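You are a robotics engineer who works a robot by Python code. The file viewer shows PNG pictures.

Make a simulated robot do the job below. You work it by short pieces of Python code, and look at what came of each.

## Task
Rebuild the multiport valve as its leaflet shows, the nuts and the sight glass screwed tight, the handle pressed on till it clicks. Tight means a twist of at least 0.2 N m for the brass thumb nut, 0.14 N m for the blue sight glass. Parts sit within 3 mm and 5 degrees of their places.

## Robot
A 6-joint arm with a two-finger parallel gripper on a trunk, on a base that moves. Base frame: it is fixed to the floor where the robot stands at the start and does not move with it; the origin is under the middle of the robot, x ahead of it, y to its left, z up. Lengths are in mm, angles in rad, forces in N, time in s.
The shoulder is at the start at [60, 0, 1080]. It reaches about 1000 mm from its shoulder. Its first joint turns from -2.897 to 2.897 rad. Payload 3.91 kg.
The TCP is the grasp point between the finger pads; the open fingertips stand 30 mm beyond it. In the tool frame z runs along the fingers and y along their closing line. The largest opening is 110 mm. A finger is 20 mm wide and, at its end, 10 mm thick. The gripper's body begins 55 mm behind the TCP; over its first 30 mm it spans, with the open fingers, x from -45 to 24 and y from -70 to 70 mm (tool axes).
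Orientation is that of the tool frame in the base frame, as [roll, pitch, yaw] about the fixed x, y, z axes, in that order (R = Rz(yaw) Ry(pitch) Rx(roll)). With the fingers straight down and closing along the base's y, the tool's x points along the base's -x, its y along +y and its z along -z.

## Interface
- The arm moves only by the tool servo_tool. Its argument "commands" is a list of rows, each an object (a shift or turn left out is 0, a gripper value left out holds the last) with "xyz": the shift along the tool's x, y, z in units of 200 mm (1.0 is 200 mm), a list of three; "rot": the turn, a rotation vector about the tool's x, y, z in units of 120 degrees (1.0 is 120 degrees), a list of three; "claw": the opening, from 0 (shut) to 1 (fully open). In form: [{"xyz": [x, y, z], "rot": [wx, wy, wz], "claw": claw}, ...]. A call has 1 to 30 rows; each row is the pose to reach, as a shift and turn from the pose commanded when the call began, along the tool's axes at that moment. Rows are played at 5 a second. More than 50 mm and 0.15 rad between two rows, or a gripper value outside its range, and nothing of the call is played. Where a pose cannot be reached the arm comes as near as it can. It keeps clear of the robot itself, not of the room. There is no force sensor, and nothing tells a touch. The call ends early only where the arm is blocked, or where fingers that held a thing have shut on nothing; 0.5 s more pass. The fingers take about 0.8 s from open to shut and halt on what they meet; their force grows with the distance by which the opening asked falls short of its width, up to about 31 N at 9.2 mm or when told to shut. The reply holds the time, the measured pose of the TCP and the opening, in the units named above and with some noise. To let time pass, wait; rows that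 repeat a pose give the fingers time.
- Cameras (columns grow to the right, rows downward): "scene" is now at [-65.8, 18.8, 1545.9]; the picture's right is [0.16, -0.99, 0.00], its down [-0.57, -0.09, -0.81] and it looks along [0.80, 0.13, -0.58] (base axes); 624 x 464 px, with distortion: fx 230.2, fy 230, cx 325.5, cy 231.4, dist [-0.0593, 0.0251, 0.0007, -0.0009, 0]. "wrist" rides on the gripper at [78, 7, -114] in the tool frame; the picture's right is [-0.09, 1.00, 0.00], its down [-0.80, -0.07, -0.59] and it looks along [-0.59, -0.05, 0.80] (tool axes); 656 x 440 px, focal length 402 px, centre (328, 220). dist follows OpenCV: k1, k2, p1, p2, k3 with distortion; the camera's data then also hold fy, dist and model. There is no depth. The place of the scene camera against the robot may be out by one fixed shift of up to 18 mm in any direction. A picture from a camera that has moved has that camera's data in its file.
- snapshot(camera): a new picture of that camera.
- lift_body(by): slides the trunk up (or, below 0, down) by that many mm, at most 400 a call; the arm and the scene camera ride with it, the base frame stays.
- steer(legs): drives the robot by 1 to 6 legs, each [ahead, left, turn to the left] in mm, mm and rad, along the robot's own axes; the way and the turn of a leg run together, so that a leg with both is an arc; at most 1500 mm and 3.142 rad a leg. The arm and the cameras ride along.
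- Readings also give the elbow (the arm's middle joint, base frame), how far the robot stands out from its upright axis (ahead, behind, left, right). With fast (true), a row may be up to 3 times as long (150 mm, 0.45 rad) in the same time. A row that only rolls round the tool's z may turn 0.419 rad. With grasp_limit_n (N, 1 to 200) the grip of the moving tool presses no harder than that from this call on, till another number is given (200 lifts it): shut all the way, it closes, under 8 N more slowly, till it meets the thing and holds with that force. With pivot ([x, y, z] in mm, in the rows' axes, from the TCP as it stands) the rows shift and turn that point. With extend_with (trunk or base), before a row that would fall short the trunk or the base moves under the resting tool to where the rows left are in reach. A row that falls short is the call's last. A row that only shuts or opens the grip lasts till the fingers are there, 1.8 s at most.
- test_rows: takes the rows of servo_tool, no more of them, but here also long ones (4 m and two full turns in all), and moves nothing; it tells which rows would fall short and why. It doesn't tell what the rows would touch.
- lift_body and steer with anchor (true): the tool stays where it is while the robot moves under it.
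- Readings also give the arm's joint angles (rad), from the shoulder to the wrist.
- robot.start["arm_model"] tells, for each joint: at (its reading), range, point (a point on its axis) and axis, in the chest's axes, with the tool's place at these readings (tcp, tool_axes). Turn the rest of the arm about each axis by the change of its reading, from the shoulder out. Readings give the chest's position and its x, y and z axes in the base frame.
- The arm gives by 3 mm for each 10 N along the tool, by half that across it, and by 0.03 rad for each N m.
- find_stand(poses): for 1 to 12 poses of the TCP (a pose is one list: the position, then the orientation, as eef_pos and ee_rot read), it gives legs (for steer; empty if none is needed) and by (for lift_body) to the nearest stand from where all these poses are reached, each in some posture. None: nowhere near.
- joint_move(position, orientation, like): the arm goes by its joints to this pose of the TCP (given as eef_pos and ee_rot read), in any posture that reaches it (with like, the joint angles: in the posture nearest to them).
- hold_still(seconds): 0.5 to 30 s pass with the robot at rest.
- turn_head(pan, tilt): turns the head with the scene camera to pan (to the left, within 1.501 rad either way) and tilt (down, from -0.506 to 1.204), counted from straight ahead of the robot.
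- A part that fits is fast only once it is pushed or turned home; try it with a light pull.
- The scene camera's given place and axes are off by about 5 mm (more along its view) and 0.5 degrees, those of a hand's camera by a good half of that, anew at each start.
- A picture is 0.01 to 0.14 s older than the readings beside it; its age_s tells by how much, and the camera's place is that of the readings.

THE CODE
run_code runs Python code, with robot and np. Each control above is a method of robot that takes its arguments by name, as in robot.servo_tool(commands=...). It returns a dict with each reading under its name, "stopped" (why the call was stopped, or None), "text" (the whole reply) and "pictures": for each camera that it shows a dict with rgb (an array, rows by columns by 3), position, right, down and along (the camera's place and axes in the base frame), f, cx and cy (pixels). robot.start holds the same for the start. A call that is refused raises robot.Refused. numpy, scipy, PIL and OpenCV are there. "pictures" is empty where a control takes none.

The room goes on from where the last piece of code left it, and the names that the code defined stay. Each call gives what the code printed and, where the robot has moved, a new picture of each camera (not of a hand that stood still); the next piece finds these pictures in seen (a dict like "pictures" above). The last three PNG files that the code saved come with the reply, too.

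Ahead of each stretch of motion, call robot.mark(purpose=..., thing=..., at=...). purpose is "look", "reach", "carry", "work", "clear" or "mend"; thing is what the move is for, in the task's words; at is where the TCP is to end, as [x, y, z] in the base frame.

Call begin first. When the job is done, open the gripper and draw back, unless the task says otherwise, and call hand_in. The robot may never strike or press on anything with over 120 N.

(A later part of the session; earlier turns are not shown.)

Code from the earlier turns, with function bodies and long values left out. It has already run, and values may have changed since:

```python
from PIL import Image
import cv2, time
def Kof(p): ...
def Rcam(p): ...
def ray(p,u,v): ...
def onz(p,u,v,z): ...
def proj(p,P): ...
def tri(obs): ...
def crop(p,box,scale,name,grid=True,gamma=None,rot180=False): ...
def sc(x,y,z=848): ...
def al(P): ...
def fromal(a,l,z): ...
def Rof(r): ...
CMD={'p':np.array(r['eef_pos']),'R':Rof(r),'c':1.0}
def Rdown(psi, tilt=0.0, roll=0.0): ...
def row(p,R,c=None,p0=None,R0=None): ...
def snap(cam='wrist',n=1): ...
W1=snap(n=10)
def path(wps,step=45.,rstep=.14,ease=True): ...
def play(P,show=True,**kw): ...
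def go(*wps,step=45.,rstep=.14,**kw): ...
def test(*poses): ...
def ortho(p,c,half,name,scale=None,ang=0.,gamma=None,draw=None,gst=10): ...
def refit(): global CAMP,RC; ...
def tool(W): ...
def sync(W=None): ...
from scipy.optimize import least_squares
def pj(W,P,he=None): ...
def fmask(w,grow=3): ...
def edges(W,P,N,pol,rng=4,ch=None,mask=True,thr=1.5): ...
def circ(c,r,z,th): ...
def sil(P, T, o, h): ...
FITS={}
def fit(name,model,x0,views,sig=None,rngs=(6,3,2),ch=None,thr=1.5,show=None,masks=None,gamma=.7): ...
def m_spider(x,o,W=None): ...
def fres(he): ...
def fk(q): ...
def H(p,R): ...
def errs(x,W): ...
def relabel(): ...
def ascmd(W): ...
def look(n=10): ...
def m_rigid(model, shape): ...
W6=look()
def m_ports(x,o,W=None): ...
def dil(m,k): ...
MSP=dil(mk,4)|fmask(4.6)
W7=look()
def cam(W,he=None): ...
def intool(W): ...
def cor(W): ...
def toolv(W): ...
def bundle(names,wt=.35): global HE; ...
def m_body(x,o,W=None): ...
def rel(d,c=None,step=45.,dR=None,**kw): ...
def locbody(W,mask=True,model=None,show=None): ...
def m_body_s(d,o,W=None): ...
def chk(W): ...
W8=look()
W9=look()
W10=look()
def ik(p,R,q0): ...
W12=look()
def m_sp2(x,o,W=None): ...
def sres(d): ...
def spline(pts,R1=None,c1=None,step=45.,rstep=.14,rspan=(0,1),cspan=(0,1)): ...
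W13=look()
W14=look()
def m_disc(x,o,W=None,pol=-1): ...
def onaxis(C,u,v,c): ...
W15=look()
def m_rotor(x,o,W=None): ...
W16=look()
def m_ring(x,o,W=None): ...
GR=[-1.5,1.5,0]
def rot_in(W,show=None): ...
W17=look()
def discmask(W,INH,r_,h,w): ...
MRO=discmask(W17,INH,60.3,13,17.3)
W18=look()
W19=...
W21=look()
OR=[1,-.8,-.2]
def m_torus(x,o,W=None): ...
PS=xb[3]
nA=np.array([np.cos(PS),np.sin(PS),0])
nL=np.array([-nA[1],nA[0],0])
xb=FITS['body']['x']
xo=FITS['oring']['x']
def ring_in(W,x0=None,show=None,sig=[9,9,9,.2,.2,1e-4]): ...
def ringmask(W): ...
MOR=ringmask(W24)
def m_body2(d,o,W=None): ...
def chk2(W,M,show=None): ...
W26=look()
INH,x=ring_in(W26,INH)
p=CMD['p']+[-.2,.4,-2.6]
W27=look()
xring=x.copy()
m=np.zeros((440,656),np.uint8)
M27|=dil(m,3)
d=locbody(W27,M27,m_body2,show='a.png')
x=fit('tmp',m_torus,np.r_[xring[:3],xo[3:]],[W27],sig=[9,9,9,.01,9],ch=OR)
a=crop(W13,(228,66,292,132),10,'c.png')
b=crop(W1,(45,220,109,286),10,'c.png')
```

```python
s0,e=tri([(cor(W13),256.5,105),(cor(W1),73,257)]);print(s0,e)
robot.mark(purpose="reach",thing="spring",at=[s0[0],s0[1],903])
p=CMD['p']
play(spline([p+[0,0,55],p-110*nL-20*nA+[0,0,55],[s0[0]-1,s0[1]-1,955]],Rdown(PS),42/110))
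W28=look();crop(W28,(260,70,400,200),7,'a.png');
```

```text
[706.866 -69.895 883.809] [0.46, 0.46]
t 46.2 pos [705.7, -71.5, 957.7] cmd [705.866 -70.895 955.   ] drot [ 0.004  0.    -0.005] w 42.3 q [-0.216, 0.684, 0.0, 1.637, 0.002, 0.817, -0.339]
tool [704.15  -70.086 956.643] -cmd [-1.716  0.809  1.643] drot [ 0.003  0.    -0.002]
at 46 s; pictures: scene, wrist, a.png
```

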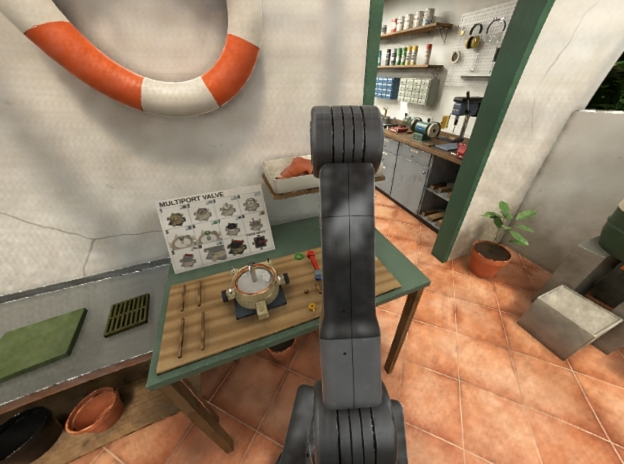

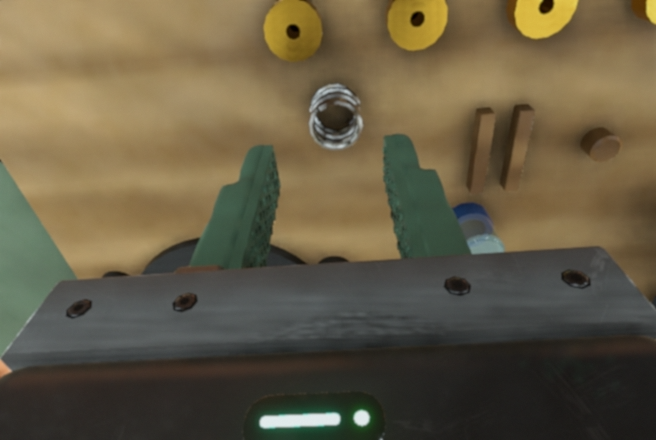

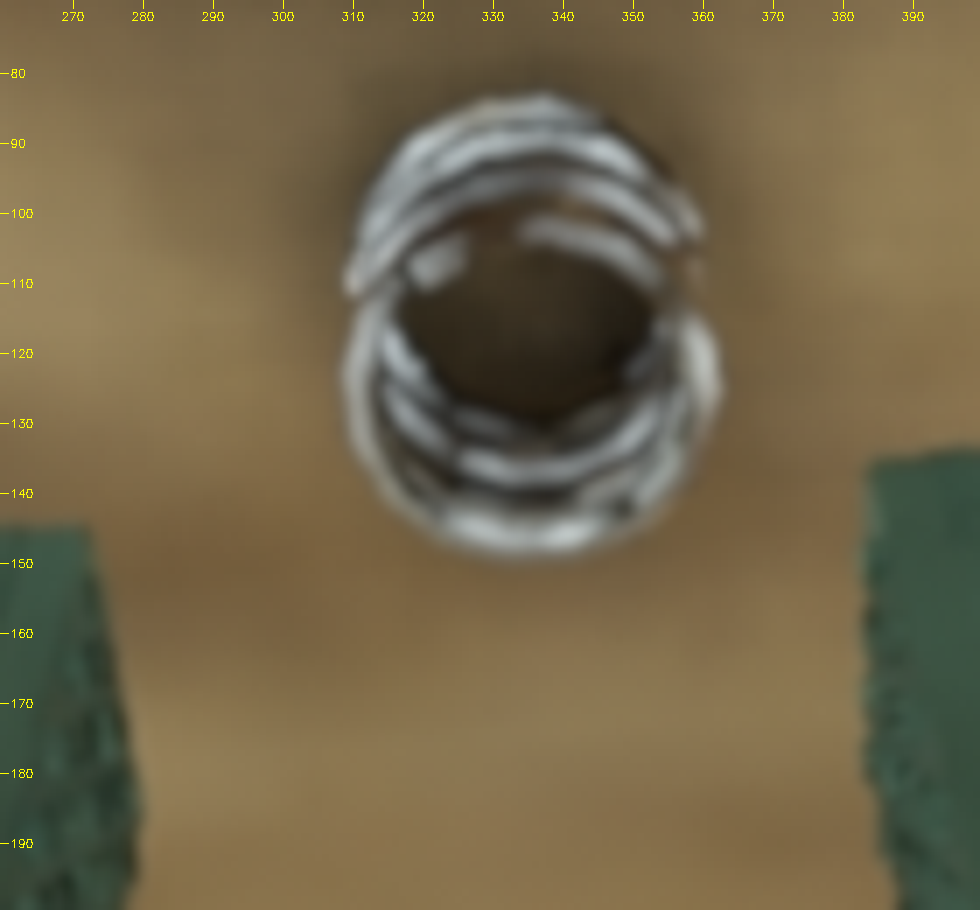

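```python
C28,C13,C1=cor(W28),cor(W13),cor(W1)
s0,e=tri([(C13,256.5,105),(C28,335.7,124.5)]);print('spring top',s0,e)
print('spring bottom',tri([(C13,261,93.5),(C28,334.7,107.5)]))
n4,e=tri([(C13,194,92.5),(C28,293,32),(C1,40,236.5)]);print(n4,e)
n3,e=tri([(C13,219.5,15),(C28,417,19),(C1,65,214)]);print(n3,e)
def m_nut(x,o,W=None):
    cx,cy,z,ro,ri=x;b=np.arctan2(cy-o[1],cx-o[0]);P,T=circ((cx,cy),ro,z,np.radians(np.arange(0,360,10.)));P2,T2=circ((cx,cy),ri,z,np.radians(np.arange(0,360,20.)))
    return np.vstack([P,P2]),np.vstack([T,-T2]),-1
YE=[.5,.5,-.3]
fit('n4',m_nut,np.r_[n4,14,3.2],[W1,W13,W28],ch=YE,show='a.png');fit('n3',m_nut,np.r_[n3,14,3.2],[W1,W13,W28],ch=YE)
def m_stem(x,o,W=None):
    cx,cy,zs,rs=x;b=np.arctan2(cy-o[1],cx-o[0]);P,T=circ((cx,cy),rs,zs,np.radians(np.arange(0,360,8.)));return P,T,0
bundle(['body','spider','rotor','washer','oring','n4','n3']);xb=FITS['body']['x']
C28,C13=cor(W28),cor(W13);s0,e=tri([(C13,256.5,105),(C28,335.7,124.5)]);print('spring top',s0,e);print(toolv(W28)[0])
print('dia',np.linalg.norm(onz(C28,308.5,124.5,s0[2])-onz(C28,363,124.5,s0[2])))
```

```text
spring top [703.886 -67.579 890.251] [1.2, 1.2]
spring bottom (array([704.006, -67.594, 867.798]), [1.0, 1.0])
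[ 678.029 -102.456  876.582] [2.28, 1.31, 1.17]
[649.064 -56.015 876.042] [2.32, 1.4, 1.25]
n4 [ 677.088 -101.589  877.197   12.881    2.877] n [54, 13, 48] med 0.29 rms 0.48
n3 [648.389 -55.001 877.126  12.979   2.883] n [54, 9, 42] med 0.28 rms 0.44
HE [ 0.285  0.968  1.126  0.803 -5.525  0.139] +- [0.186 0.268 0.333 1.187 0.954 0.967]
[[ 0.1  0.4 -0.6 -1.3 -0.9  0.1]
 [-0.4 -0.1  0.6  1.8  0.2  1.8]
 [-0.4 -0.2  0.3  0.7 -0.4 -1.3]
 [-0.8  0.7 -0.2 -0.8 -1.4 -1.2]
 [ 0.1 -0.3 -0.2  0.3  0.8 -0.1]
 [-0.1  0.7 -1.  -0.8 -0.2 -0. ]
 [ 0.5 -0.   0.7 -0.7  1.1 -0.5]
 [-0.3 -1.   0.5  0.7 -1.5 -0.5]
 [ 0.7 -0.3 -0.1  0.6  1.   1. ]
 [ 0.8  0.  -0.3  0.   2.6  1.1]
 [ 0.4 -0.1 -0.5  0.8  0.6  0.7]
 [-0.4 -0.1 -0.3  0.5 -1.2 -0.7]
 [-0.1  0.2 -0.2 -0.7 -0.  -0.2]
 [ 0.2  0.4  0.6 -1.   0.1  0.3]
 [ 0.1 -0.3  0.1  1.  -0.5  0.1]
 [ 0.3  0.5  0.4 -0.5  1.6  0.9]
 [-0.  -0.6 -0.3  0.8 -0.5 -0.3]
 [-0.2  0.1 -0.1 -0.6 -1.4 -0.3]
 [-0.4  0.1  0.1 -0.1 -1.  -0.4]
 [ 0.3 -0.3 -0.1  0.2  0.2  0.1]
 [-0.1  0.1 -0.1 -0.1 -0.2 -0.1]]
body [622.524 244.566 919.378   0.551  34.9     9.163 943.536  87.843   2.002  13.609 938.646  61.454 943.798  70.115] +- [0.28 0.2  0.33 0.   0.07 0.03 0.39 0.17 0.   0.04 0.33 0.12 0.33 0.13] med 0.17
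spider [573.508 483.687 876.992   3.693  60.306  53.544   5.657   5.062] +- [0.46 0.4  0.74 0.   0.19 0.17 0.09 0.21] med 0.12
rotor [ 776.51  -162.048  869.258   60.56   948.477    7.295] +- [0.55 0.72 1.54 0.41 1.13 0.08] med 0.17
washer [848.347 147.965 860.065  19.972   9.859   1.452] +- [1.01 0.36 1.01 0.12 0.11 0.29] med 0.18
oring [439.895 390.443 871.829  66.34    2.264] +- [0.32 0.33 0.84 0.2  0.04] med 0.24
n4 [ 677.127 -101.943  877.324   12.9      2.878] +- [0.43 0.53 0.8  0.09 0.09] med 0.25
n3 [648.426 -55.307 877.228  13.001   2.874] +- [0.38 0.45 0.7  0.1  0.09] med 0.25
spring top [704.033 -67.693 889.563] [0.95, 0.95]
[704.234 -70.212 956.784]
dia 25.941025548950723
at 46 s; pictures: a.png
```

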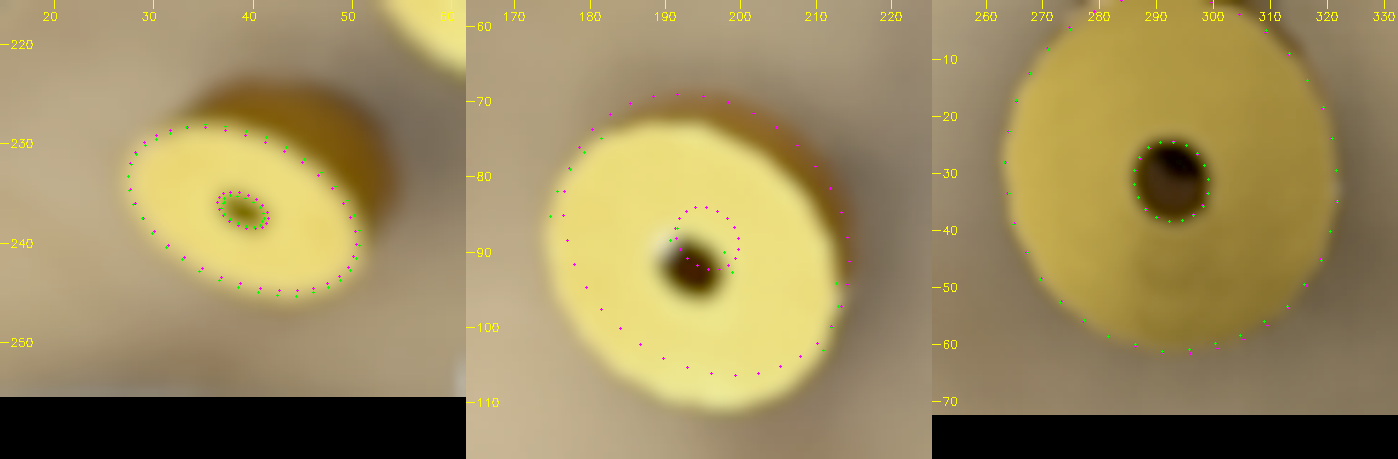

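```python
import io,contextlib
def fit2(name,model,x0,views,ch=None,masks=None,rngs=(8,5,3,2),thr=1.5,free=(0,1,2),show=None,sig=None):
    E=[];x0=np.array(x0,float)
    for i,W in enumerate(views):
        sg=np.full(len(x0),.15);sg[list(free)]=3.;m=True if masks is None else masks[i]
        with contextlib.redirect_stdout(io.StringIO()): x=fit('_',model,x0,[W],sig=sg,ch=ch,masks=[m],rngs=rngs,thr=thr)
        E.append(edges(W,*model(x,cam(W)[0],W),rng=2,ch=ch,thr=thr,mask=m))
    def res(x,he=None,E=E):
        return np.concatenate([(((pj(W,model(x,cam(W)[0],W)[0],he)-e)*n).sum(1))[ok] for W,(e,n,ok) in zip(views,E)])
    sig=np.full(len(x0),1e3) if sig is None else np.array(sig,float)
    x=least_squares(lambda x:np.r_[res(x),(x-x0)/sig*.3],x0,x_scale='jac').x
    FITS[name]=dict(x=x,res=res,x0=x0,sig=sig,model=model,views=views);print(name,x,[int(e[2].sum()) for e in E],'rms',res(x).std().round(2))
    if show:
        ims=[]
        for W,(e,n,ok) in zip(views,E):
            uv=pj(W,model(x,cam(W)[0],W)[0]);lo=np.maximum(uv.min(0)-12,0).astype(int);hi=np.minimum(uv.max(0)+12,[656,290]).astype(int)
            sc_=min(1400/len(views)/(hi-lo)[0],800/(hi-lo)[1]);a=crop(W,(*lo,*hi),sc_,show,gamma=.7)
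            for q in uv: cv2.circle(a,tuple(((q-lo+.5)*sc_).astype(int).tolist()),1,(255,0,255),-1)
            for q in e[ok]: cv2.circle(a,tuple(((q-lo+.5)*sc_).astype(int).tolist()),1,(0,255,0),-1)
            ims.append(a)
        Hh=max(a.shape[0] for a in ims);Image.fromarray(np.hstack([np.pad(a,((0,Hh-a.shape[0]),(0,0),(0,0))) for a in ims])).save(show)
    return x
fit2('n4',m_nut,FITS['n4']['x'],[W1,W13,W28],ch=YE);fit2('n3',m_nut,FITS['n3']['x'],[W1,W13,W28],ch=YE)
fit2('rotor',m_rotor,FITS['rotor']['x'],[W13,W14,W15],ch=[0,0,1],rngs=(6,4,3,2))
fit2('washer',m_ring,FITS['washer']['x'],[W6,W13,W16,W17,W18,W19,W21,W27],ch=GR,rngs=(5,3,2))
t0=time.time();bundle(['body','spider','rotor','washer','oring','n4','n3']);xb=FITS['body']['x'];print(time.time()-t0)
C28,C13=cor(W28),cor(W13);s0,e=tri([(C13,256.5,105),(C28,335.7,124.5)]);print('spring top',s0,e);print(toolv(W28)[0])
print('spring bottom',tri([(C13,261,93.5),(C28,334.7,107.5)]))
```

```text
n4 [ 677.165 -102.303  878.707   12.834    2.753] [54, 54, 48] rms 1.26
n3 [648.578 -55.984 878.444  13.115   2.802] [54, 42, 42] rms 1.27
rotor [ 776.607 -162.255  868.638   60.744  948.101    7.331] [38, 86, 74] rms 0.35
washer [847.905 147.94  860.77   19.928   9.824   1.387] [58, 72, 72, 72, 72, 63, 61, 64] rms 0.6
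HE [ 0.338  0.943  0.878  1.224 -6.067  0.415] +- [0.184 0.267 0.329 1.178 0.94  0.96 ]
[[ 0.3  0.4 -0.8 -1.7 -1.4 -0.5]
 [-0.5 -0.1  0.6  1.3  0.1  1.5]
 [-0.5 -0.1  0.3  0.6 -0.5 -1.4]
 [-0.9  0.7 -0.2 -0.9 -1.5 -1.3]
 [ 0.1 -0.3 -0.2  0.3  0.8 -0.1]
 [-0.2  0.7 -1.  -0.9 -0.3 -0. ]
 [ 0.4  0.   0.7 -0.8  1.  -0.5]
 [-0.4 -0.9  0.5  0.7 -1.5 -0.6]
 [ 0.6 -0.3 -0.1  0.4  0.8  0.9]
 [ 0.8  0.1 -0.3 -0.2  2.4  1. ]
 [ 0.4 -0.1 -0.6  0.4  0.3  0.5]
 [-0.4 -0.1 -0.3  0.4 -1.1 -0.7]
 [-0.1  0.2 -0.2 -0.6 -0.  -0.2]
 [ 0.1  0.4  0.6 -1.   0.1  0.3]
 [ 0.5 -0.9 -0.2  2.5  0.1  1. ]
 [ 0.4  0.4  0.2 -0.   1.8  1. ]
 [ 0.  -1.  -0.1  1.4 -0.3 -0.3]
 [-0.2  0.1 -0.1 -0.5 -1.4 -0.3]
 [ 0.1 -0.4  0.1  1.6  0.6  1.1]
 [-0.4  0.1  0.1 -0.2 -1.  -0.4]
 [ 0.3 -0.3 -0.1  0.1  0.2  0.1]
 [-0.8  0.1 -0.1 -0.1 -1.6 -0.7]]
body [622.485 244.398 919.429   0.551  34.929   9.17  943.652  87.908   2.002  13.618 938.729  61.504 943.885  70.169] +- [0.27 0.2  0.33 0.   0.07 0.03 0.39 0.17 0.   0.04 0.33 0.12 0.33 0.13] med 0.17
spider [573.313 483.505 877.149   3.693  60.295  53.532   5.656   5.06 ] +- [0.45 0.4  0.74 0.   0.19 0.17 0.09 0.21] med 0.12
rotor [ 776.744 -162.369  866.614   61.279  946.948    7.39 ] +- [0.54 0.71 1.42 0.37 1.08 0.07] med 0.16
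washer [845.989 148.062 862.419  19.818   9.802   1.481] +- [0.88 0.35 0.87 0.11 0.1  0.26] med 0.18
oring [439.687 390.297 871.992  66.347   2.264] +- [0.31 0.33 0.84 0.2  0.04] med 0.24
n4 [ 677.313 -102.982  877.299   13.008    2.769] +- [0.4  0.49 0.78 0.08 0.1 ] med 0.21
n3 [648.649 -56.291 877.34   13.009   2.825] +- [0.36 0.4  0.69 0.08 0.08] med 0.2
22.811060428619385
spring top [704.629 -67.846 886.392] [0.12, 0.12]
[704.593 -70.966 956.798]
spring bottom (array([704.794, -67.892, 863.323]), [0.1, 0.1])
at 46 s; pictures: none, as the robot has not moved
```

```python
FITS['rotor']['x0'][3]=60.1;FITS['rotor']['sig'][3]=.15
p=CMD['p']+[0,3.1,-50]
go((p+[0,0,20],None,None),(p,None,None))
W29=look();crop(W29,(260,110,400,230),7,'a.png')
C=cor(W29);print(pj(W29,s0))
```

```text
t 47.1 pos [705.2, -66.7, 907.4] cmd [705.866 -67.795 905.   ] drot [ 0.002  0.001 -0.005] w 42.3 q [-0.225, 0.787, 0.0, 1.655, 0.0, 0.7, -0.328]
tool [705.981 -67.145 907.095] -cmd [0.115 0.65  2.095] drot [ 0.002 -0.001 -0.004]
[[329.818 170.132]]
at 47 s; pictures: scene, wrist, a.png
```

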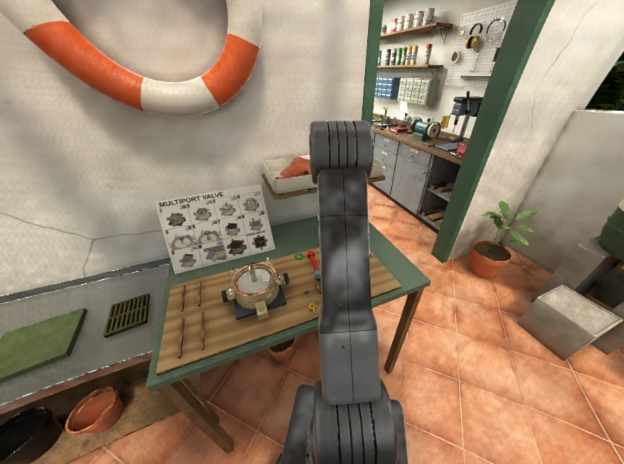

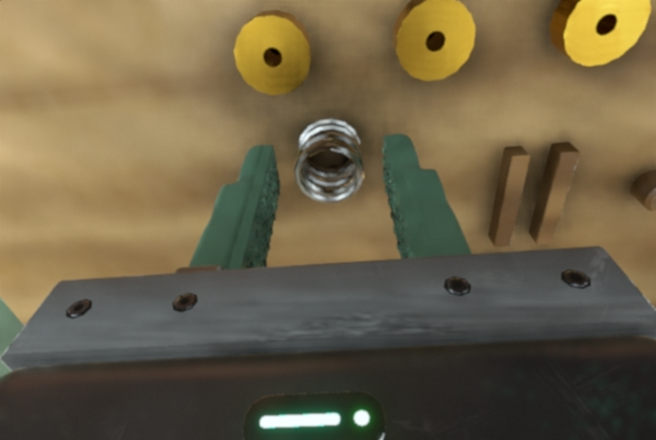

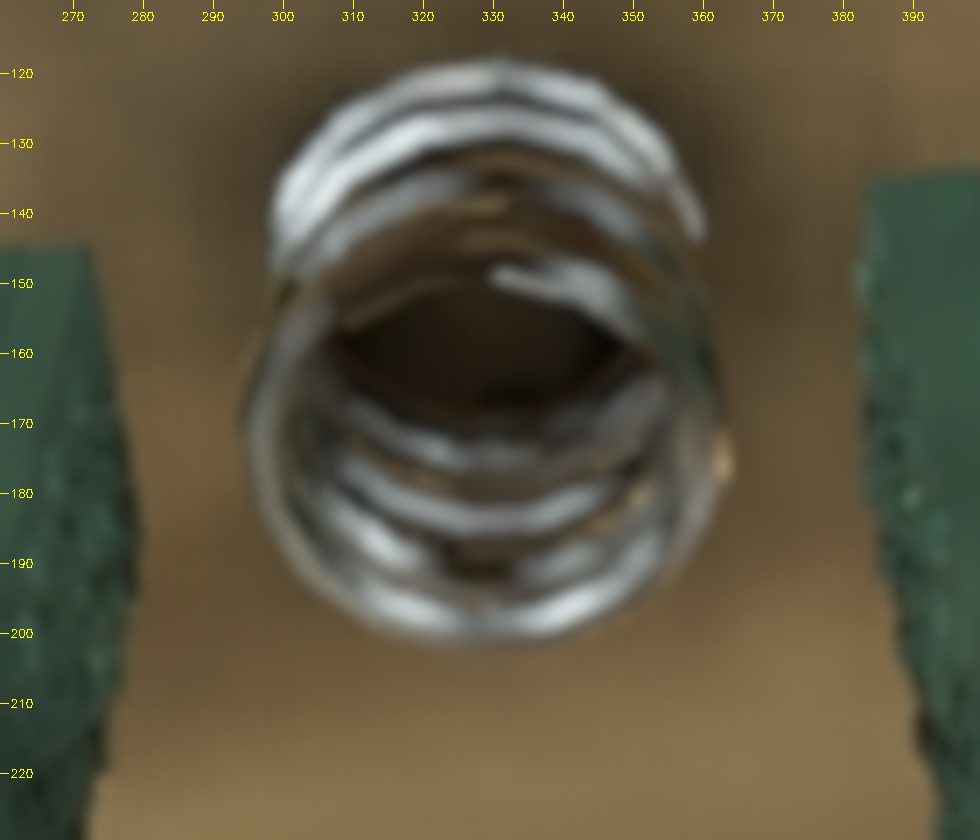

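```python
go((None,None,0.))
robot.mark(purpose="carry",thing="spring",at=[xb[0],xb[1],978])
p=CMD['p'];t=np.r_[xb[:2],0];d=t-p;d[2]=0;d/=np.linalg.norm(d)
play(spline([p+[0,0,60],t-d*160+[0,0,1060],t-d*62+[0,0,1078]]))
W30=look()
T=cor(intool(W30));print('far top',onz(T,329.3,202,21.7),'near bottom',onz(T,329,118,45.3))
crop(W30,(250,0,560,230),4.4,'a.png');
```

```text
t 48.1 pos [704.8, -66.4, 907.2] cmd [705.866 -67.795 905.   ] drot [ 0.002  0.002 -0.005] w 28.0 q [-0.227, 0.787, 0.0, 1.655, -0.002, 0.702, -0.326]
t 50.2 pos [637.5, 185.3, 1077.7] cmd [ 638.483  184.498 1078.   ] drot [-0.002  0.001 -0.004] w 28.0 q [-0.768, 0.541, 0.0, 1.443, 0.0, 1.159, 0.215]
tool [ 636.823  186.036 1079.543] -cmd [-1.66   1.538  1.543] drot [-0.002  0.002 -0.003]
far top [-13.691  -1.449  21.7  ] near bottom [12.276  0.717 45.3  ]
at 50 s; pictures: scene, wrist, a.png
```

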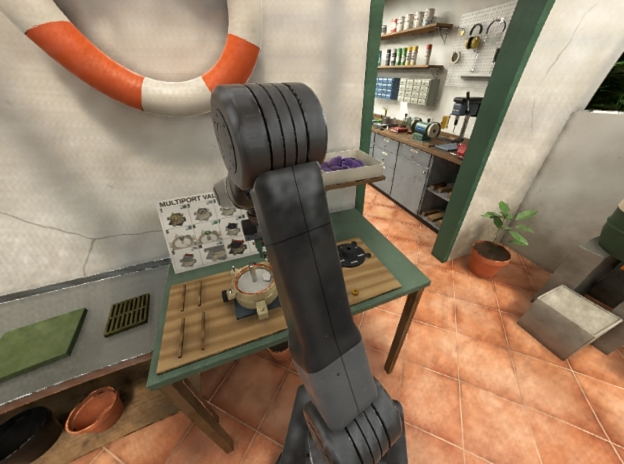

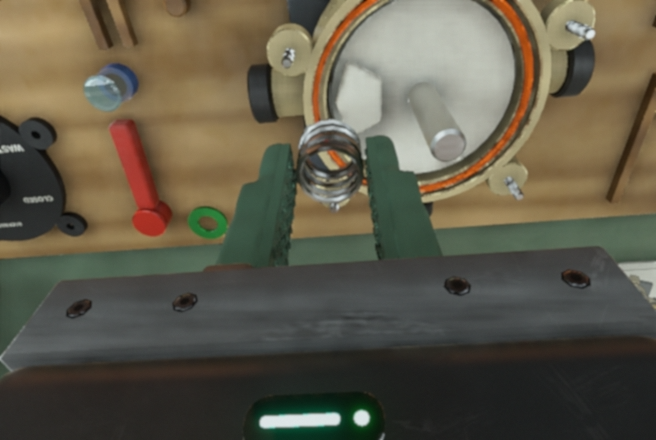

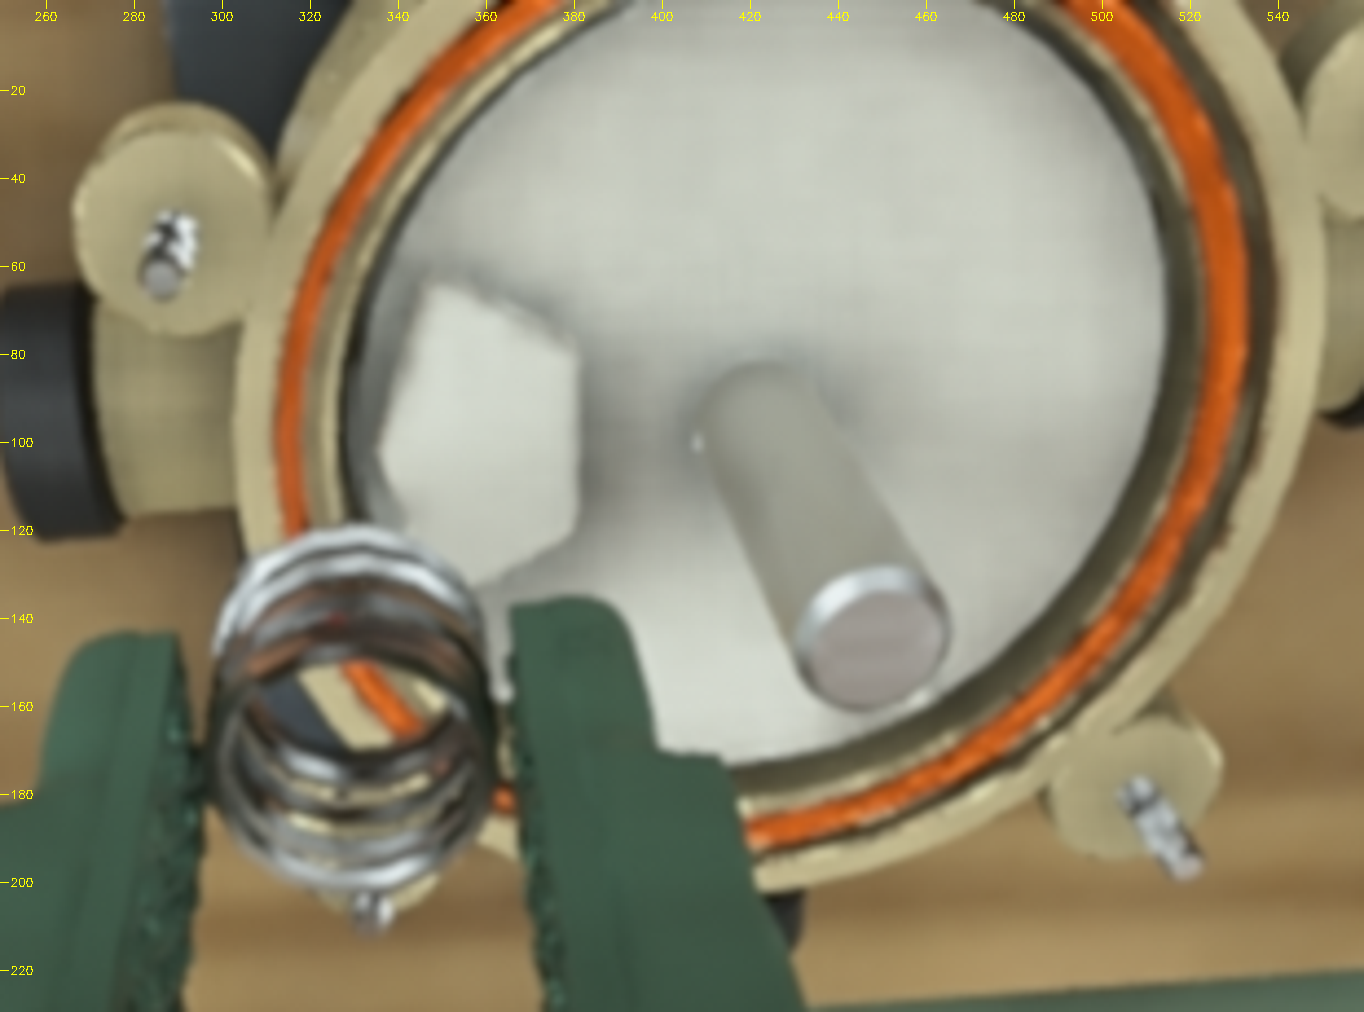

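```python
def hullmask(W,P,g=3):
    m=np.zeros((440,656),np.uint8);cv2.fillConvexPoly(m,cv2.convexHull(pj(W,P).astype(np.int32)),1);return dil(m,g)
TH=np.radians(np.arange(0,360,6.))
def cyl(c,r_,z0,z1): return np.vstack([circ(c,r_,z0,TH)[0],circ(c,r_,z1,TH)[0]])
def openmask(W,held=None):
    m=dil((W['f32']@np.array(OR))>55,2)|fmask(W['w'])|hullmask(W,cyl(xb,9,931,1011))|hullmask(W,cyl(xb,46,919,920))
    if held is not None: m|=hullmask(intool(W),held)
    return m
SPR=cyl([0,0],14,20,47)
BV=[W1,W6,W7,W8,W9,W10,W12,W17,W18,W19,W21,W27,W30];BM=[True,MSP,MSP,MSP,MSP,MSP,True,MRO,MRO,MRO,MRO,openmask(W27),openmask(W30,SPR)]
fit2('body',m_body,xb,BV,masks=BM,rngs=(5,3,2),free=(0,1));FITS['body']['x0'][2]=919.7;FITS['body']['sig'][2]=.4
st,e=tri([(cor(W27),156.5,216.5),(cor(W30),448,147)]);print(st,e)
fit2('stem',m_stem,np.r_[st,7.3],[W27,W30],rngs=(2.5,2),thr=.7,show='a.png',free=(0,1))
fit2('oring2',m_torus,np.r_[xb[0]+1,xb[1]-2,941.5,66.3,2.2],[W27,W30],ch=OR,rngs=(5,3,2))
fit2('n4',m_nut,FITS['n4']['x'],[W1,W13,W28,W29],ch=YE);fit2('n3',m_nut,FITS['n3']['x'],[W1,W13,W28,W29],ch=YE)
fit2('washer',m_ring,FITS['washer']['x'],[W6,W13,W16,W17,W18,W19,W21,W27,W30],ch=GR,rngs=(5,3,2))
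ALL=['body','spider','rotor','washer','oring','n4','n3','stem','oring2']
bundle(ALL);xb=FITS['body']['x'];st=FITS['stem']['x']
print('stem',st[:3]-xb[:3],'oring',FITS['oring2']['x'][:3]-xb[:3])
```

```text
body [622.449 244.35  919.503   0.551  34.917   9.158 944.102  87.701   2.005  13.622 938.861  61.508 944.368  70.042] [330, 185, 158, 160, 157, 160, 198, 64, 71, 93, 102, 90, 99] rms 0.62
[ 622.272  244.866 1009.11 ] [0.05, 0.05]
stem [ 622.11   244.803 1010.261    7.361] [40, 31] rms 0.8
oring2 [623.472 242.607 943.699  65.783   2.153] [120, 112] rms 0.68
n4 [ 677.787 -102.822  877.877   12.869    2.909] [54, 54, 48, 54] rms 0.85
n3 [649.183 -56.15  877.698  12.922   2.937] [54, 42, 42, 48] rms 0.85
washer [845.978 148.079 862.402  19.833   9.764   1.39 ] [58, 72, 72, 72, 72, 63, 61, 64, 54] rms 0.29
HE [ 0.371  0.833  0.751  0.652 -6.309 -0.315] +- [0.177 0.253 0.315 1.072 0.896 0.916]
[[ 0.2  0.5 -0.8 -1.8 -1.1 -0.6]
 [-0.6 -0.   0.6  1.1  0.2  1.6]
 [-0.6 -0.1  0.3  0.3 -0.7 -1.3]
 [-1.   0.8 -0.1 -1.2 -1.6 -1.1]
 [ 0.  -0.2 -0.1  0.1  0.5 -0. ]
 [-0.3  0.8 -0.9 -0.9 -0.6  0.1]
 [ 0.3  0.1  0.8 -0.9  0.9 -0.7]
 [-0.4 -0.9  0.5  0.6 -1.5 -0.6]
 [ 0.6 -0.2 -0.1  0.2  0.8  1. ]
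 [ 1.   0.2 -0.5 -0.1  2.2  0.5]
 [ 0.3  0.  -0.6  0.2  0.3  0.7]
 [ 0.5 -0.5 -0.5  1.9  0.4  0.8]
 [-0.  -0.1  0.4  0.1 -0.7 -0.5]
 [-0.4 -0.2 -0.3  0.6 -1.  -0.6]
 [-0.1  0.2 -0.2 -0.6  0.  -0.2]
 [ 0.1  0.4  0.6 -0.9  0.1  0.4]
 [ 0.6 -0.7 -0.2  1.7  0.7  0.6]
 [ 0.3  0.   0.5  0.7  2.   1.1]
 [-0.1 -1.  -0.4  1.8 -0.1  0. ]
 [-0.2  0.1 -0.1 -0.5 -1.4 -0.3]
 [-0.4  0.   0.   0.  -1.  -0.3]
 [ 0.2 -0.3 -0.1  0.3  0.2  0.2]
 [-0.9  0.4 -0.1 -0.7 -2.  -0.6]
 [ 0.  -0.5 -0.1  0.8  0.1 -0.3]]
body [622.706 244.354 919.334   0.551  34.976   9.183 943.824  87.911   2.004  13.642 938.606  61.582 943.961  70.186] +- [0.26 0.19 0.32 0.   0.07 0.03 0.35 0.14 0.   0.03 0.32 0.1  0.32 0.11] med 0.15
spider [573.235 483.428 877.223   3.693  60.293  53.534   5.652   5.068] +- [0.44 0.4  0.73 0.   0.19 0.17 0.09 0.21] med 0.12
rotor [ 775.84  -160.879  870.387   60.204  949.361    7.26 ] +- [0.4  0.45 0.71 0.14 0.67 0.06] med 0.17
washer [846.068 148.073 862.818  19.825   9.793   1.464] +- [0.72 0.34 0.7  0.1  0.1  0.25] med 0.17
oring [439.655 390.167 872.041  66.374   2.266] +- [0.31 0.32 0.83 0.2  0.04] med 0.24
n4 [ 677.736 -103.049  877.656   12.951    2.933] +- [0.33 0.37 0.67 0.07 0.06] med 0.25
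n3 [649.055 -56.379 877.732  12.965   2.939] +- [0.3  0.3  0.58 0.06 0.06] med 0.2
stem [ 622.127  244.689 1009.937    7.318] +- [0.35 0.24 0.43 0.07] med 0.27
oring2 [623.766 242.422 942.694  66.229   2.176] +- [0.3  0.21 0.42 0.14 0.04] med 0.31
stem [-0.578  0.335 90.603] oring [ 1.061 -1.932 23.36 ]
at 50 s; pictures: a.png
```

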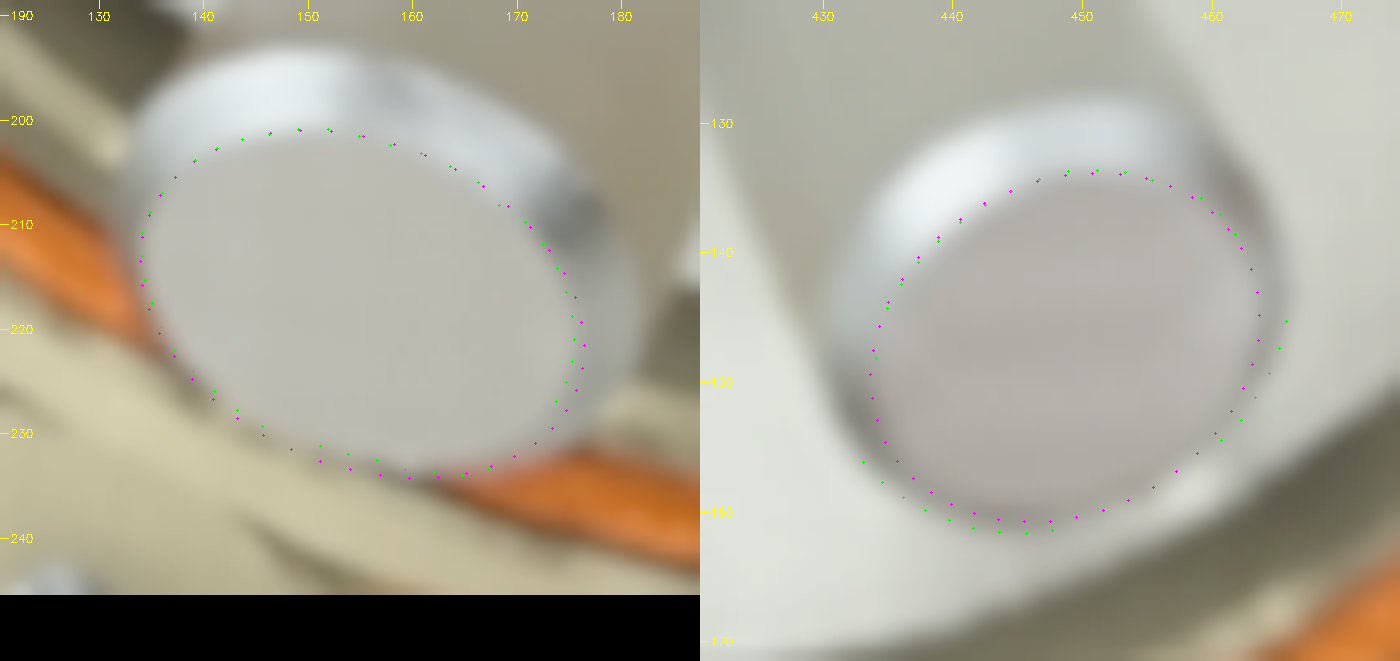

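```python
INH=np.array([-.7,0,46.5])
p,R=toolv(W30);dd=np.r_[st[:2],1014]-(p+R@INH);print(dd)
p=CMD['p'];go((p+dd*[.55,.55,.2],None,None),(p+dd*[.92,.92,.6],None,None),(p+dd,None,None))
W31=look()
def chk3(W,M,show=None):
    d=fit('tmpb',m_body2,np.zeros(4),[W],masks=[M],rngs=(5,3,2,2),show=show,sig=[9,9,.3,.003]);p,R=toolv(W);o=p+R@INH-st[:3];print('offset by pose',o,'by picture',o-d[:3]);return o-d[:3]
o=chk3(W31,openmask(W31,SPR));crop(W31,(260,70,400,220),7,'a.png');
```

```text
[-15.361  58.487 -18.666]
t 51.4 pos [623.8, 244.7, 1059.4] cmd [ 623.122  242.984 1059.334] drot [-0.002  0.001 -0.004] w 28.0 q [-0.867, 0.62, 0.0, 1.379, 0.0, 1.145, 0.314]
tool [ 623.644  245.79  1059.866] -cmd [0.522 2.805 0.532] drot [-0.002  0.001 -0.005]
tmpb [ 0.069  0.556  0.629 -0.001] n [75] med 0.16 rms 0.41
offset by pose [2.067 1.375 3.428] by picture [1.998 0.819 2.799]
at 51 s; pictures: scene, wrist, a.png
```

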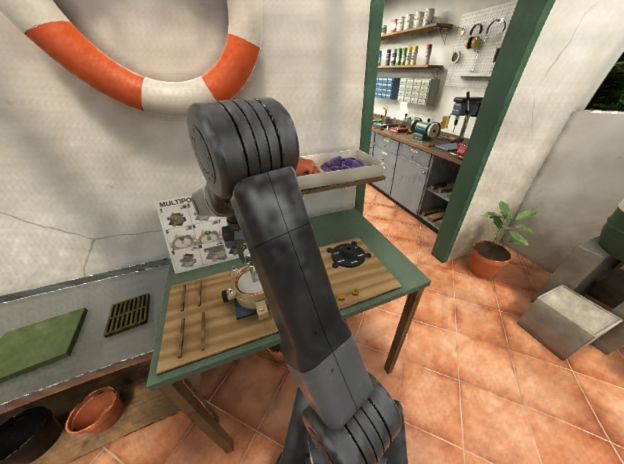

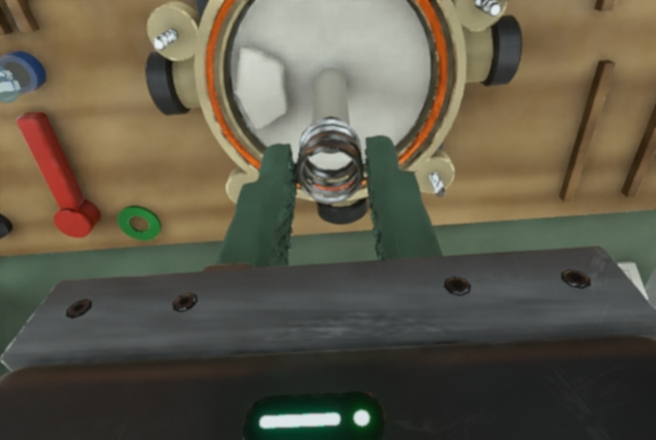

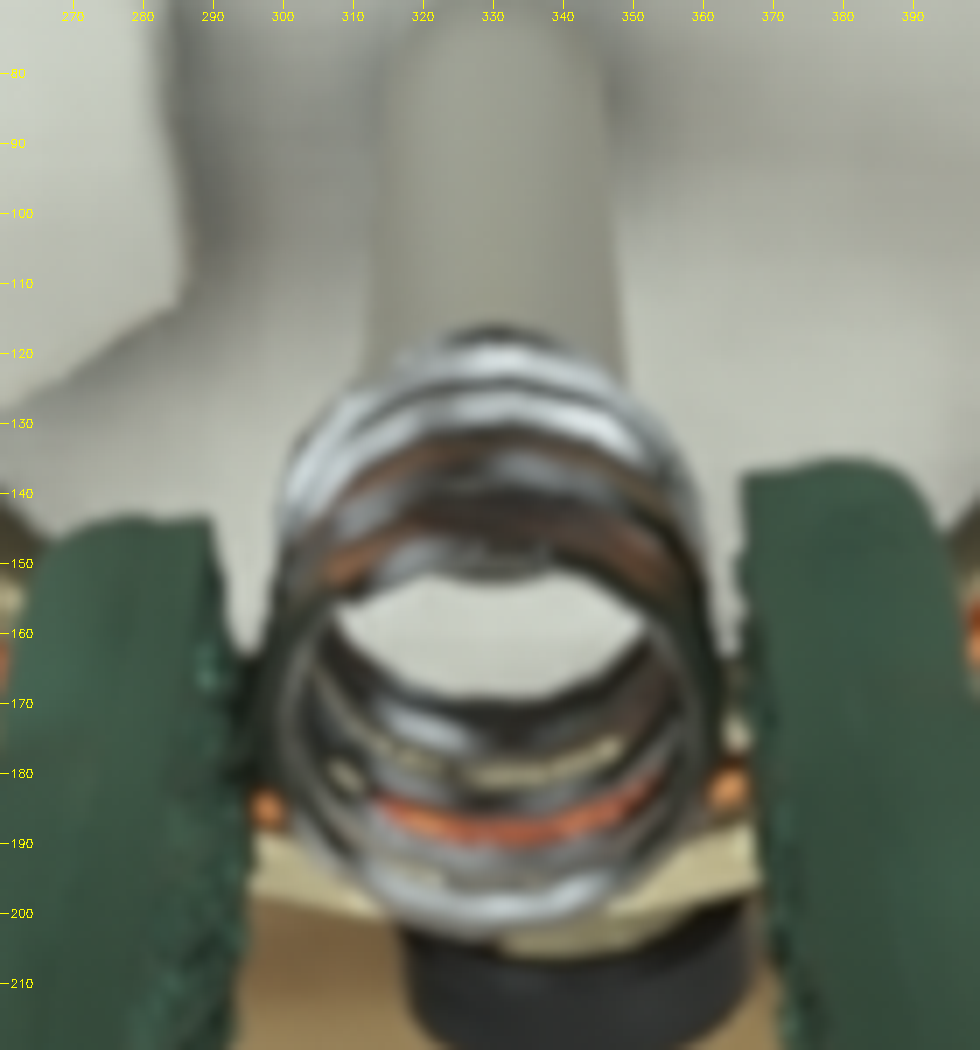

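```python
p=CMD['p']+[-1.8,-.9,0]
go((p+[0,0,-1],None,None),(p+[0,0,-12],None,None,6))
W32=look();o=chk3(W32,openmask(W32,SPR));crop(W32,(260,70,400,220),7,'a.png')
if o[2]<-6.5:
    rel([-o[0]*.6,-o[1]*.6,(932.5-1010)-o[2]],step=18)
    W33=look();o=chk3(W33,openmask(W33,SPR))
```

```text
t 52.4 pos [622.5, 243.9, 1047.9] cmd [ 621.322  242.084 1047.334] drot [-0.003  0.003 -0.004] w 28.0 q [-0.869, 0.628, 0.0, 1.398, 0.0, 1.117, 0.316]
tool [ 622.774  243.598 1048.965] -cmd [1.452 1.513 1.631] drot [-0.001  0.002 -0.005]
tmpb [ 1.22  -0.085  0.249 -0.003] n [74] med 0.21 rms 0.53
offset by pose [ 1.132 -0.781 -7.473] by picture [-0.089 -0.696 -7.723]
t 53.6 pos [622.4, 243.6, 979.7] cmd [621.375 242.502 977.557] drot [-0.002  0.001 -0.004] w 28.0 q [-0.869, 0.73, 0.0, 1.459, 0.0, 0.953, 0.316]
tool [623.329 243.1   979.293] -cmd [1.953 0.598 1.736] drot [-0.001  0.002 -0.004]
tmpb [ 1.331 -1.176  0.021 -0.002] n [94] med 0.11 rms 0.32
offset by pose [  1.684  -1.252 -77.146] by picture [  0.353  -0.076 -77.167]
at 54 s; pictures: scene, wrist, a.png
```

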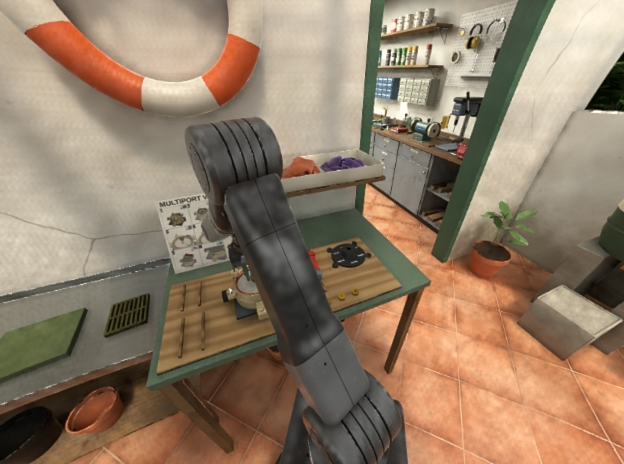

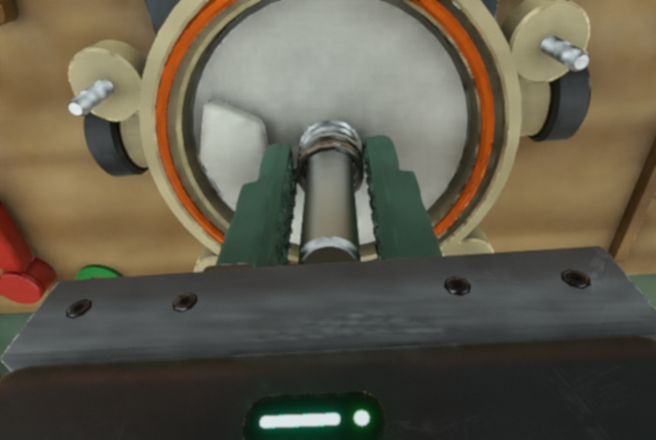

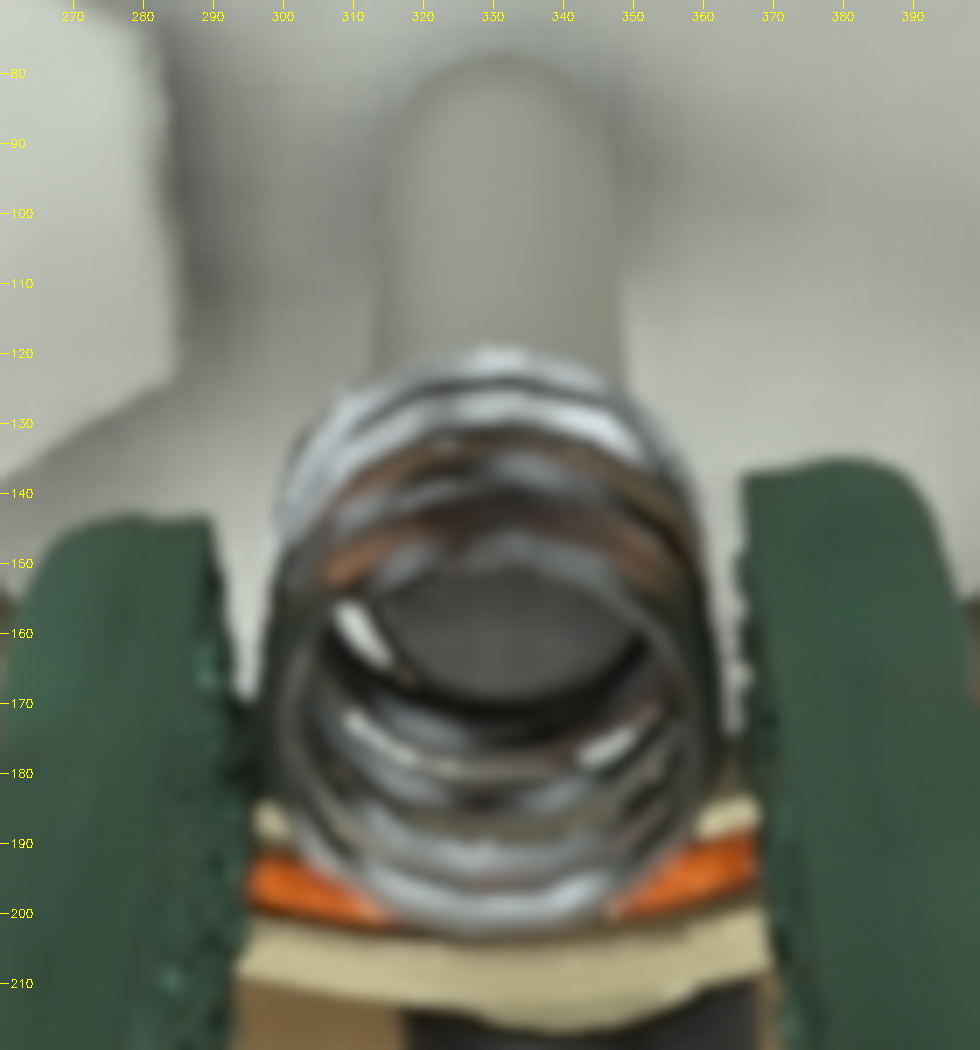

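```python
xw=FITS['washer']['x']
p=CMD['p']+[0,0,-1.5]
go((p,None,None),(None,None,38/110),show=False)
robot.mark(purpose="reach",thing="green washer",at=[xw[0],xw[1],891])
PW=PS-np.radians(60)
t=np.r_[xw[:2],0];d=t-p;d[2]=0;d/=np.linalg.norm(d)
play(spline([p+[0,0,84],p+d*90+[0,0,76],t+[0,0,945]],Rdown(PW),50/110,rspan=(.15,1),cspan=(.1,.5)))
W34=look()
x=fit('tmp',m_ring,xw,[W34],sig=[9,9,9,.02,.02,.02],ch=GR,show='a.png');print(toolv(W34)[0])
```

```text
t 56.8 pos [846.4, 151.1, 946.0] cmd [846.068 148.073 945.   ] drot [-0.002 -0.    -0.004] w 50.8 q [-0.503, 1.037, 0.0, 0.948, -0.002, 1.154, 0.998]
tool [847.329 150.832 945.975] -cmd [1.261 2.759 0.975] drot [ 0.    -0.002 -0.002]
tmp [845.115 147.99  865.658  19.836   9.7     1.471] n [72] med 0.2 rms 0.27
[847.329 150.832 945.975]
at 57 s; pictures: scene, wrist, a.png
```

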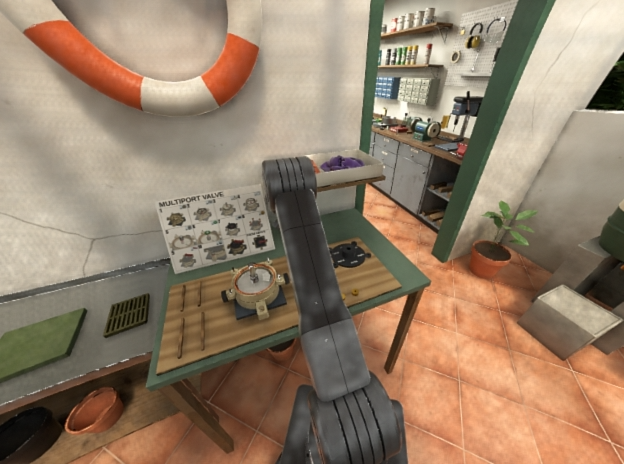

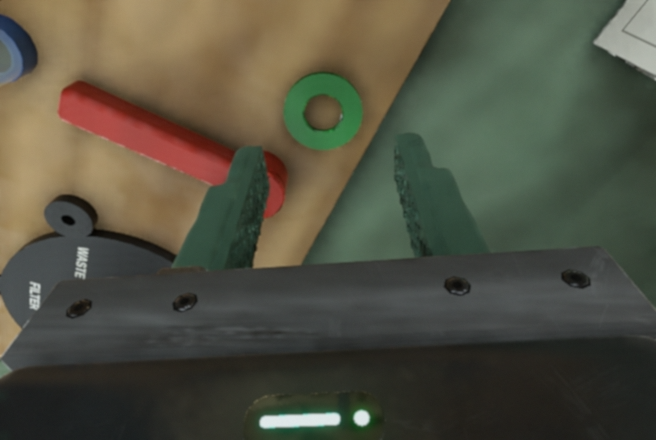

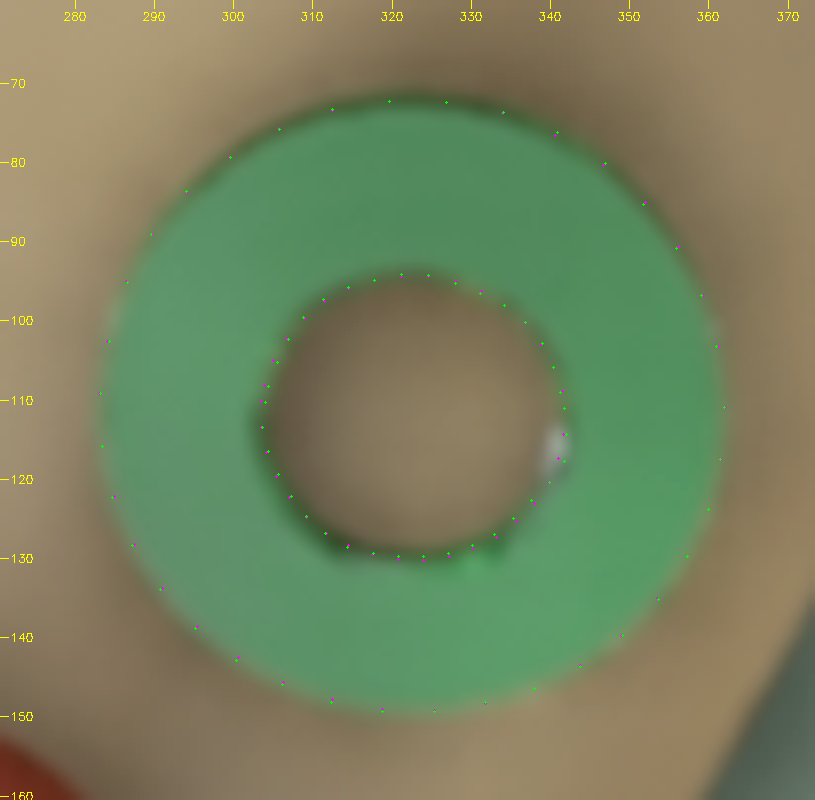

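```python
fit2('washer',m_ring,FITS['washer']['x'],[W6,W13,W16,W17,W18,W19,W21,W27,W30,W34],ch=GR,rngs=(8,5,3,2))
with contextlib.redirect_stdout(io.StringIO()) as f_: bundle(ALL)
print('\n'.join(l for l in f_.getvalue().split('\n') if l[:1].isalpha()))
xb=FITS['body']['x'];st=FITS['stem']['x'];xw=FITS['washer']['x']
Rw=Rdown(PW);F=np.array([[x,s*y,0] for s in(-1,1) for x in np.linspace(-10,10,21) for y in(25,35,40)])@Rw.T+xw[:3]
ortho(cor(W31),np.r_[xw[:2]-20*nL[:2]-30*nA[:2],875],90,'a.png',ang=PS,draw=[F])
a=crop(W13,(435,65,645,190),6,'b.png');b=crop(W34,(40,65,300,225),1260/260,'b.png');Image.fromarray(np.vstack([a,b])).save('b.png')
print(toolv(W34)[0])
print('hub top',tri([(cor(W13),550,160.5),(cor(W31),73,223),(cor(W30),149,223)]))
```

```text
washer [845.897 147.903 862.937  19.93    9.73    1.281] [58, 72, 72, 72, 72, 63, 61, 64, 54, 72] rms 0.41
HE [ 0.388  0.748  0.712  0.567 -6.482 -0.214] +- [0.175 0.252 0.312 1.058 0.871 0.885]
body [622.664 244.285 919.331   0.551  34.979   9.183 943.831  87.914   2.004  13.642 938.604  61.588 943.957  70.192] +- [0.25 0.19 0.32 0.   0.06 0.03 0.35 0.14 0.   0.03 0.32 0.1  0.32 0.11] med 0.15
spider [573.208 483.372 877.212   3.693  60.295  53.536   5.651   5.069] +- [0.44 0.4  0.73 0.   0.19 0.17 0.09 0.21] med 0.12
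rotor [ 775.785 -160.853  870.399   60.204  949.344    7.262] +- [0.39 0.44 0.7  0.14 0.67 0.06] med 0.18
washer [845.674 148.004 863.125  19.912   9.724   1.299] +- [0.56 0.31 0.62 0.08 0.07 0.21] med 0.17
oring [439.611 390.122 872.004  66.388   2.266] +- [0.3  0.32 0.83 0.2  0.04] med 0.24
n4 [ 677.632 -103.041  877.695   12.948    2.932] +- [0.32 0.36 0.66 0.07 0.06] med 0.25
n3 [648.962 -56.38  877.773  12.962   2.938] +- [0.28 0.3  0.58 0.06 0.06] med 0.2
stem [ 622.065  244.616 1009.945    7.32 ] +- [0.35 0.23 0.42 0.07] med 0.27
oring2 [623.703 242.336 942.743  66.222   2.178] +- [0.29 0.21 0.42 0.14 0.04] med 0.32
[847.376 151.173 945.566]
hub top (array([856.547,  97.009, 879.832]), [0.44, 0.3, 0.24])
at 57 s; pictures: a.png, b.png
```

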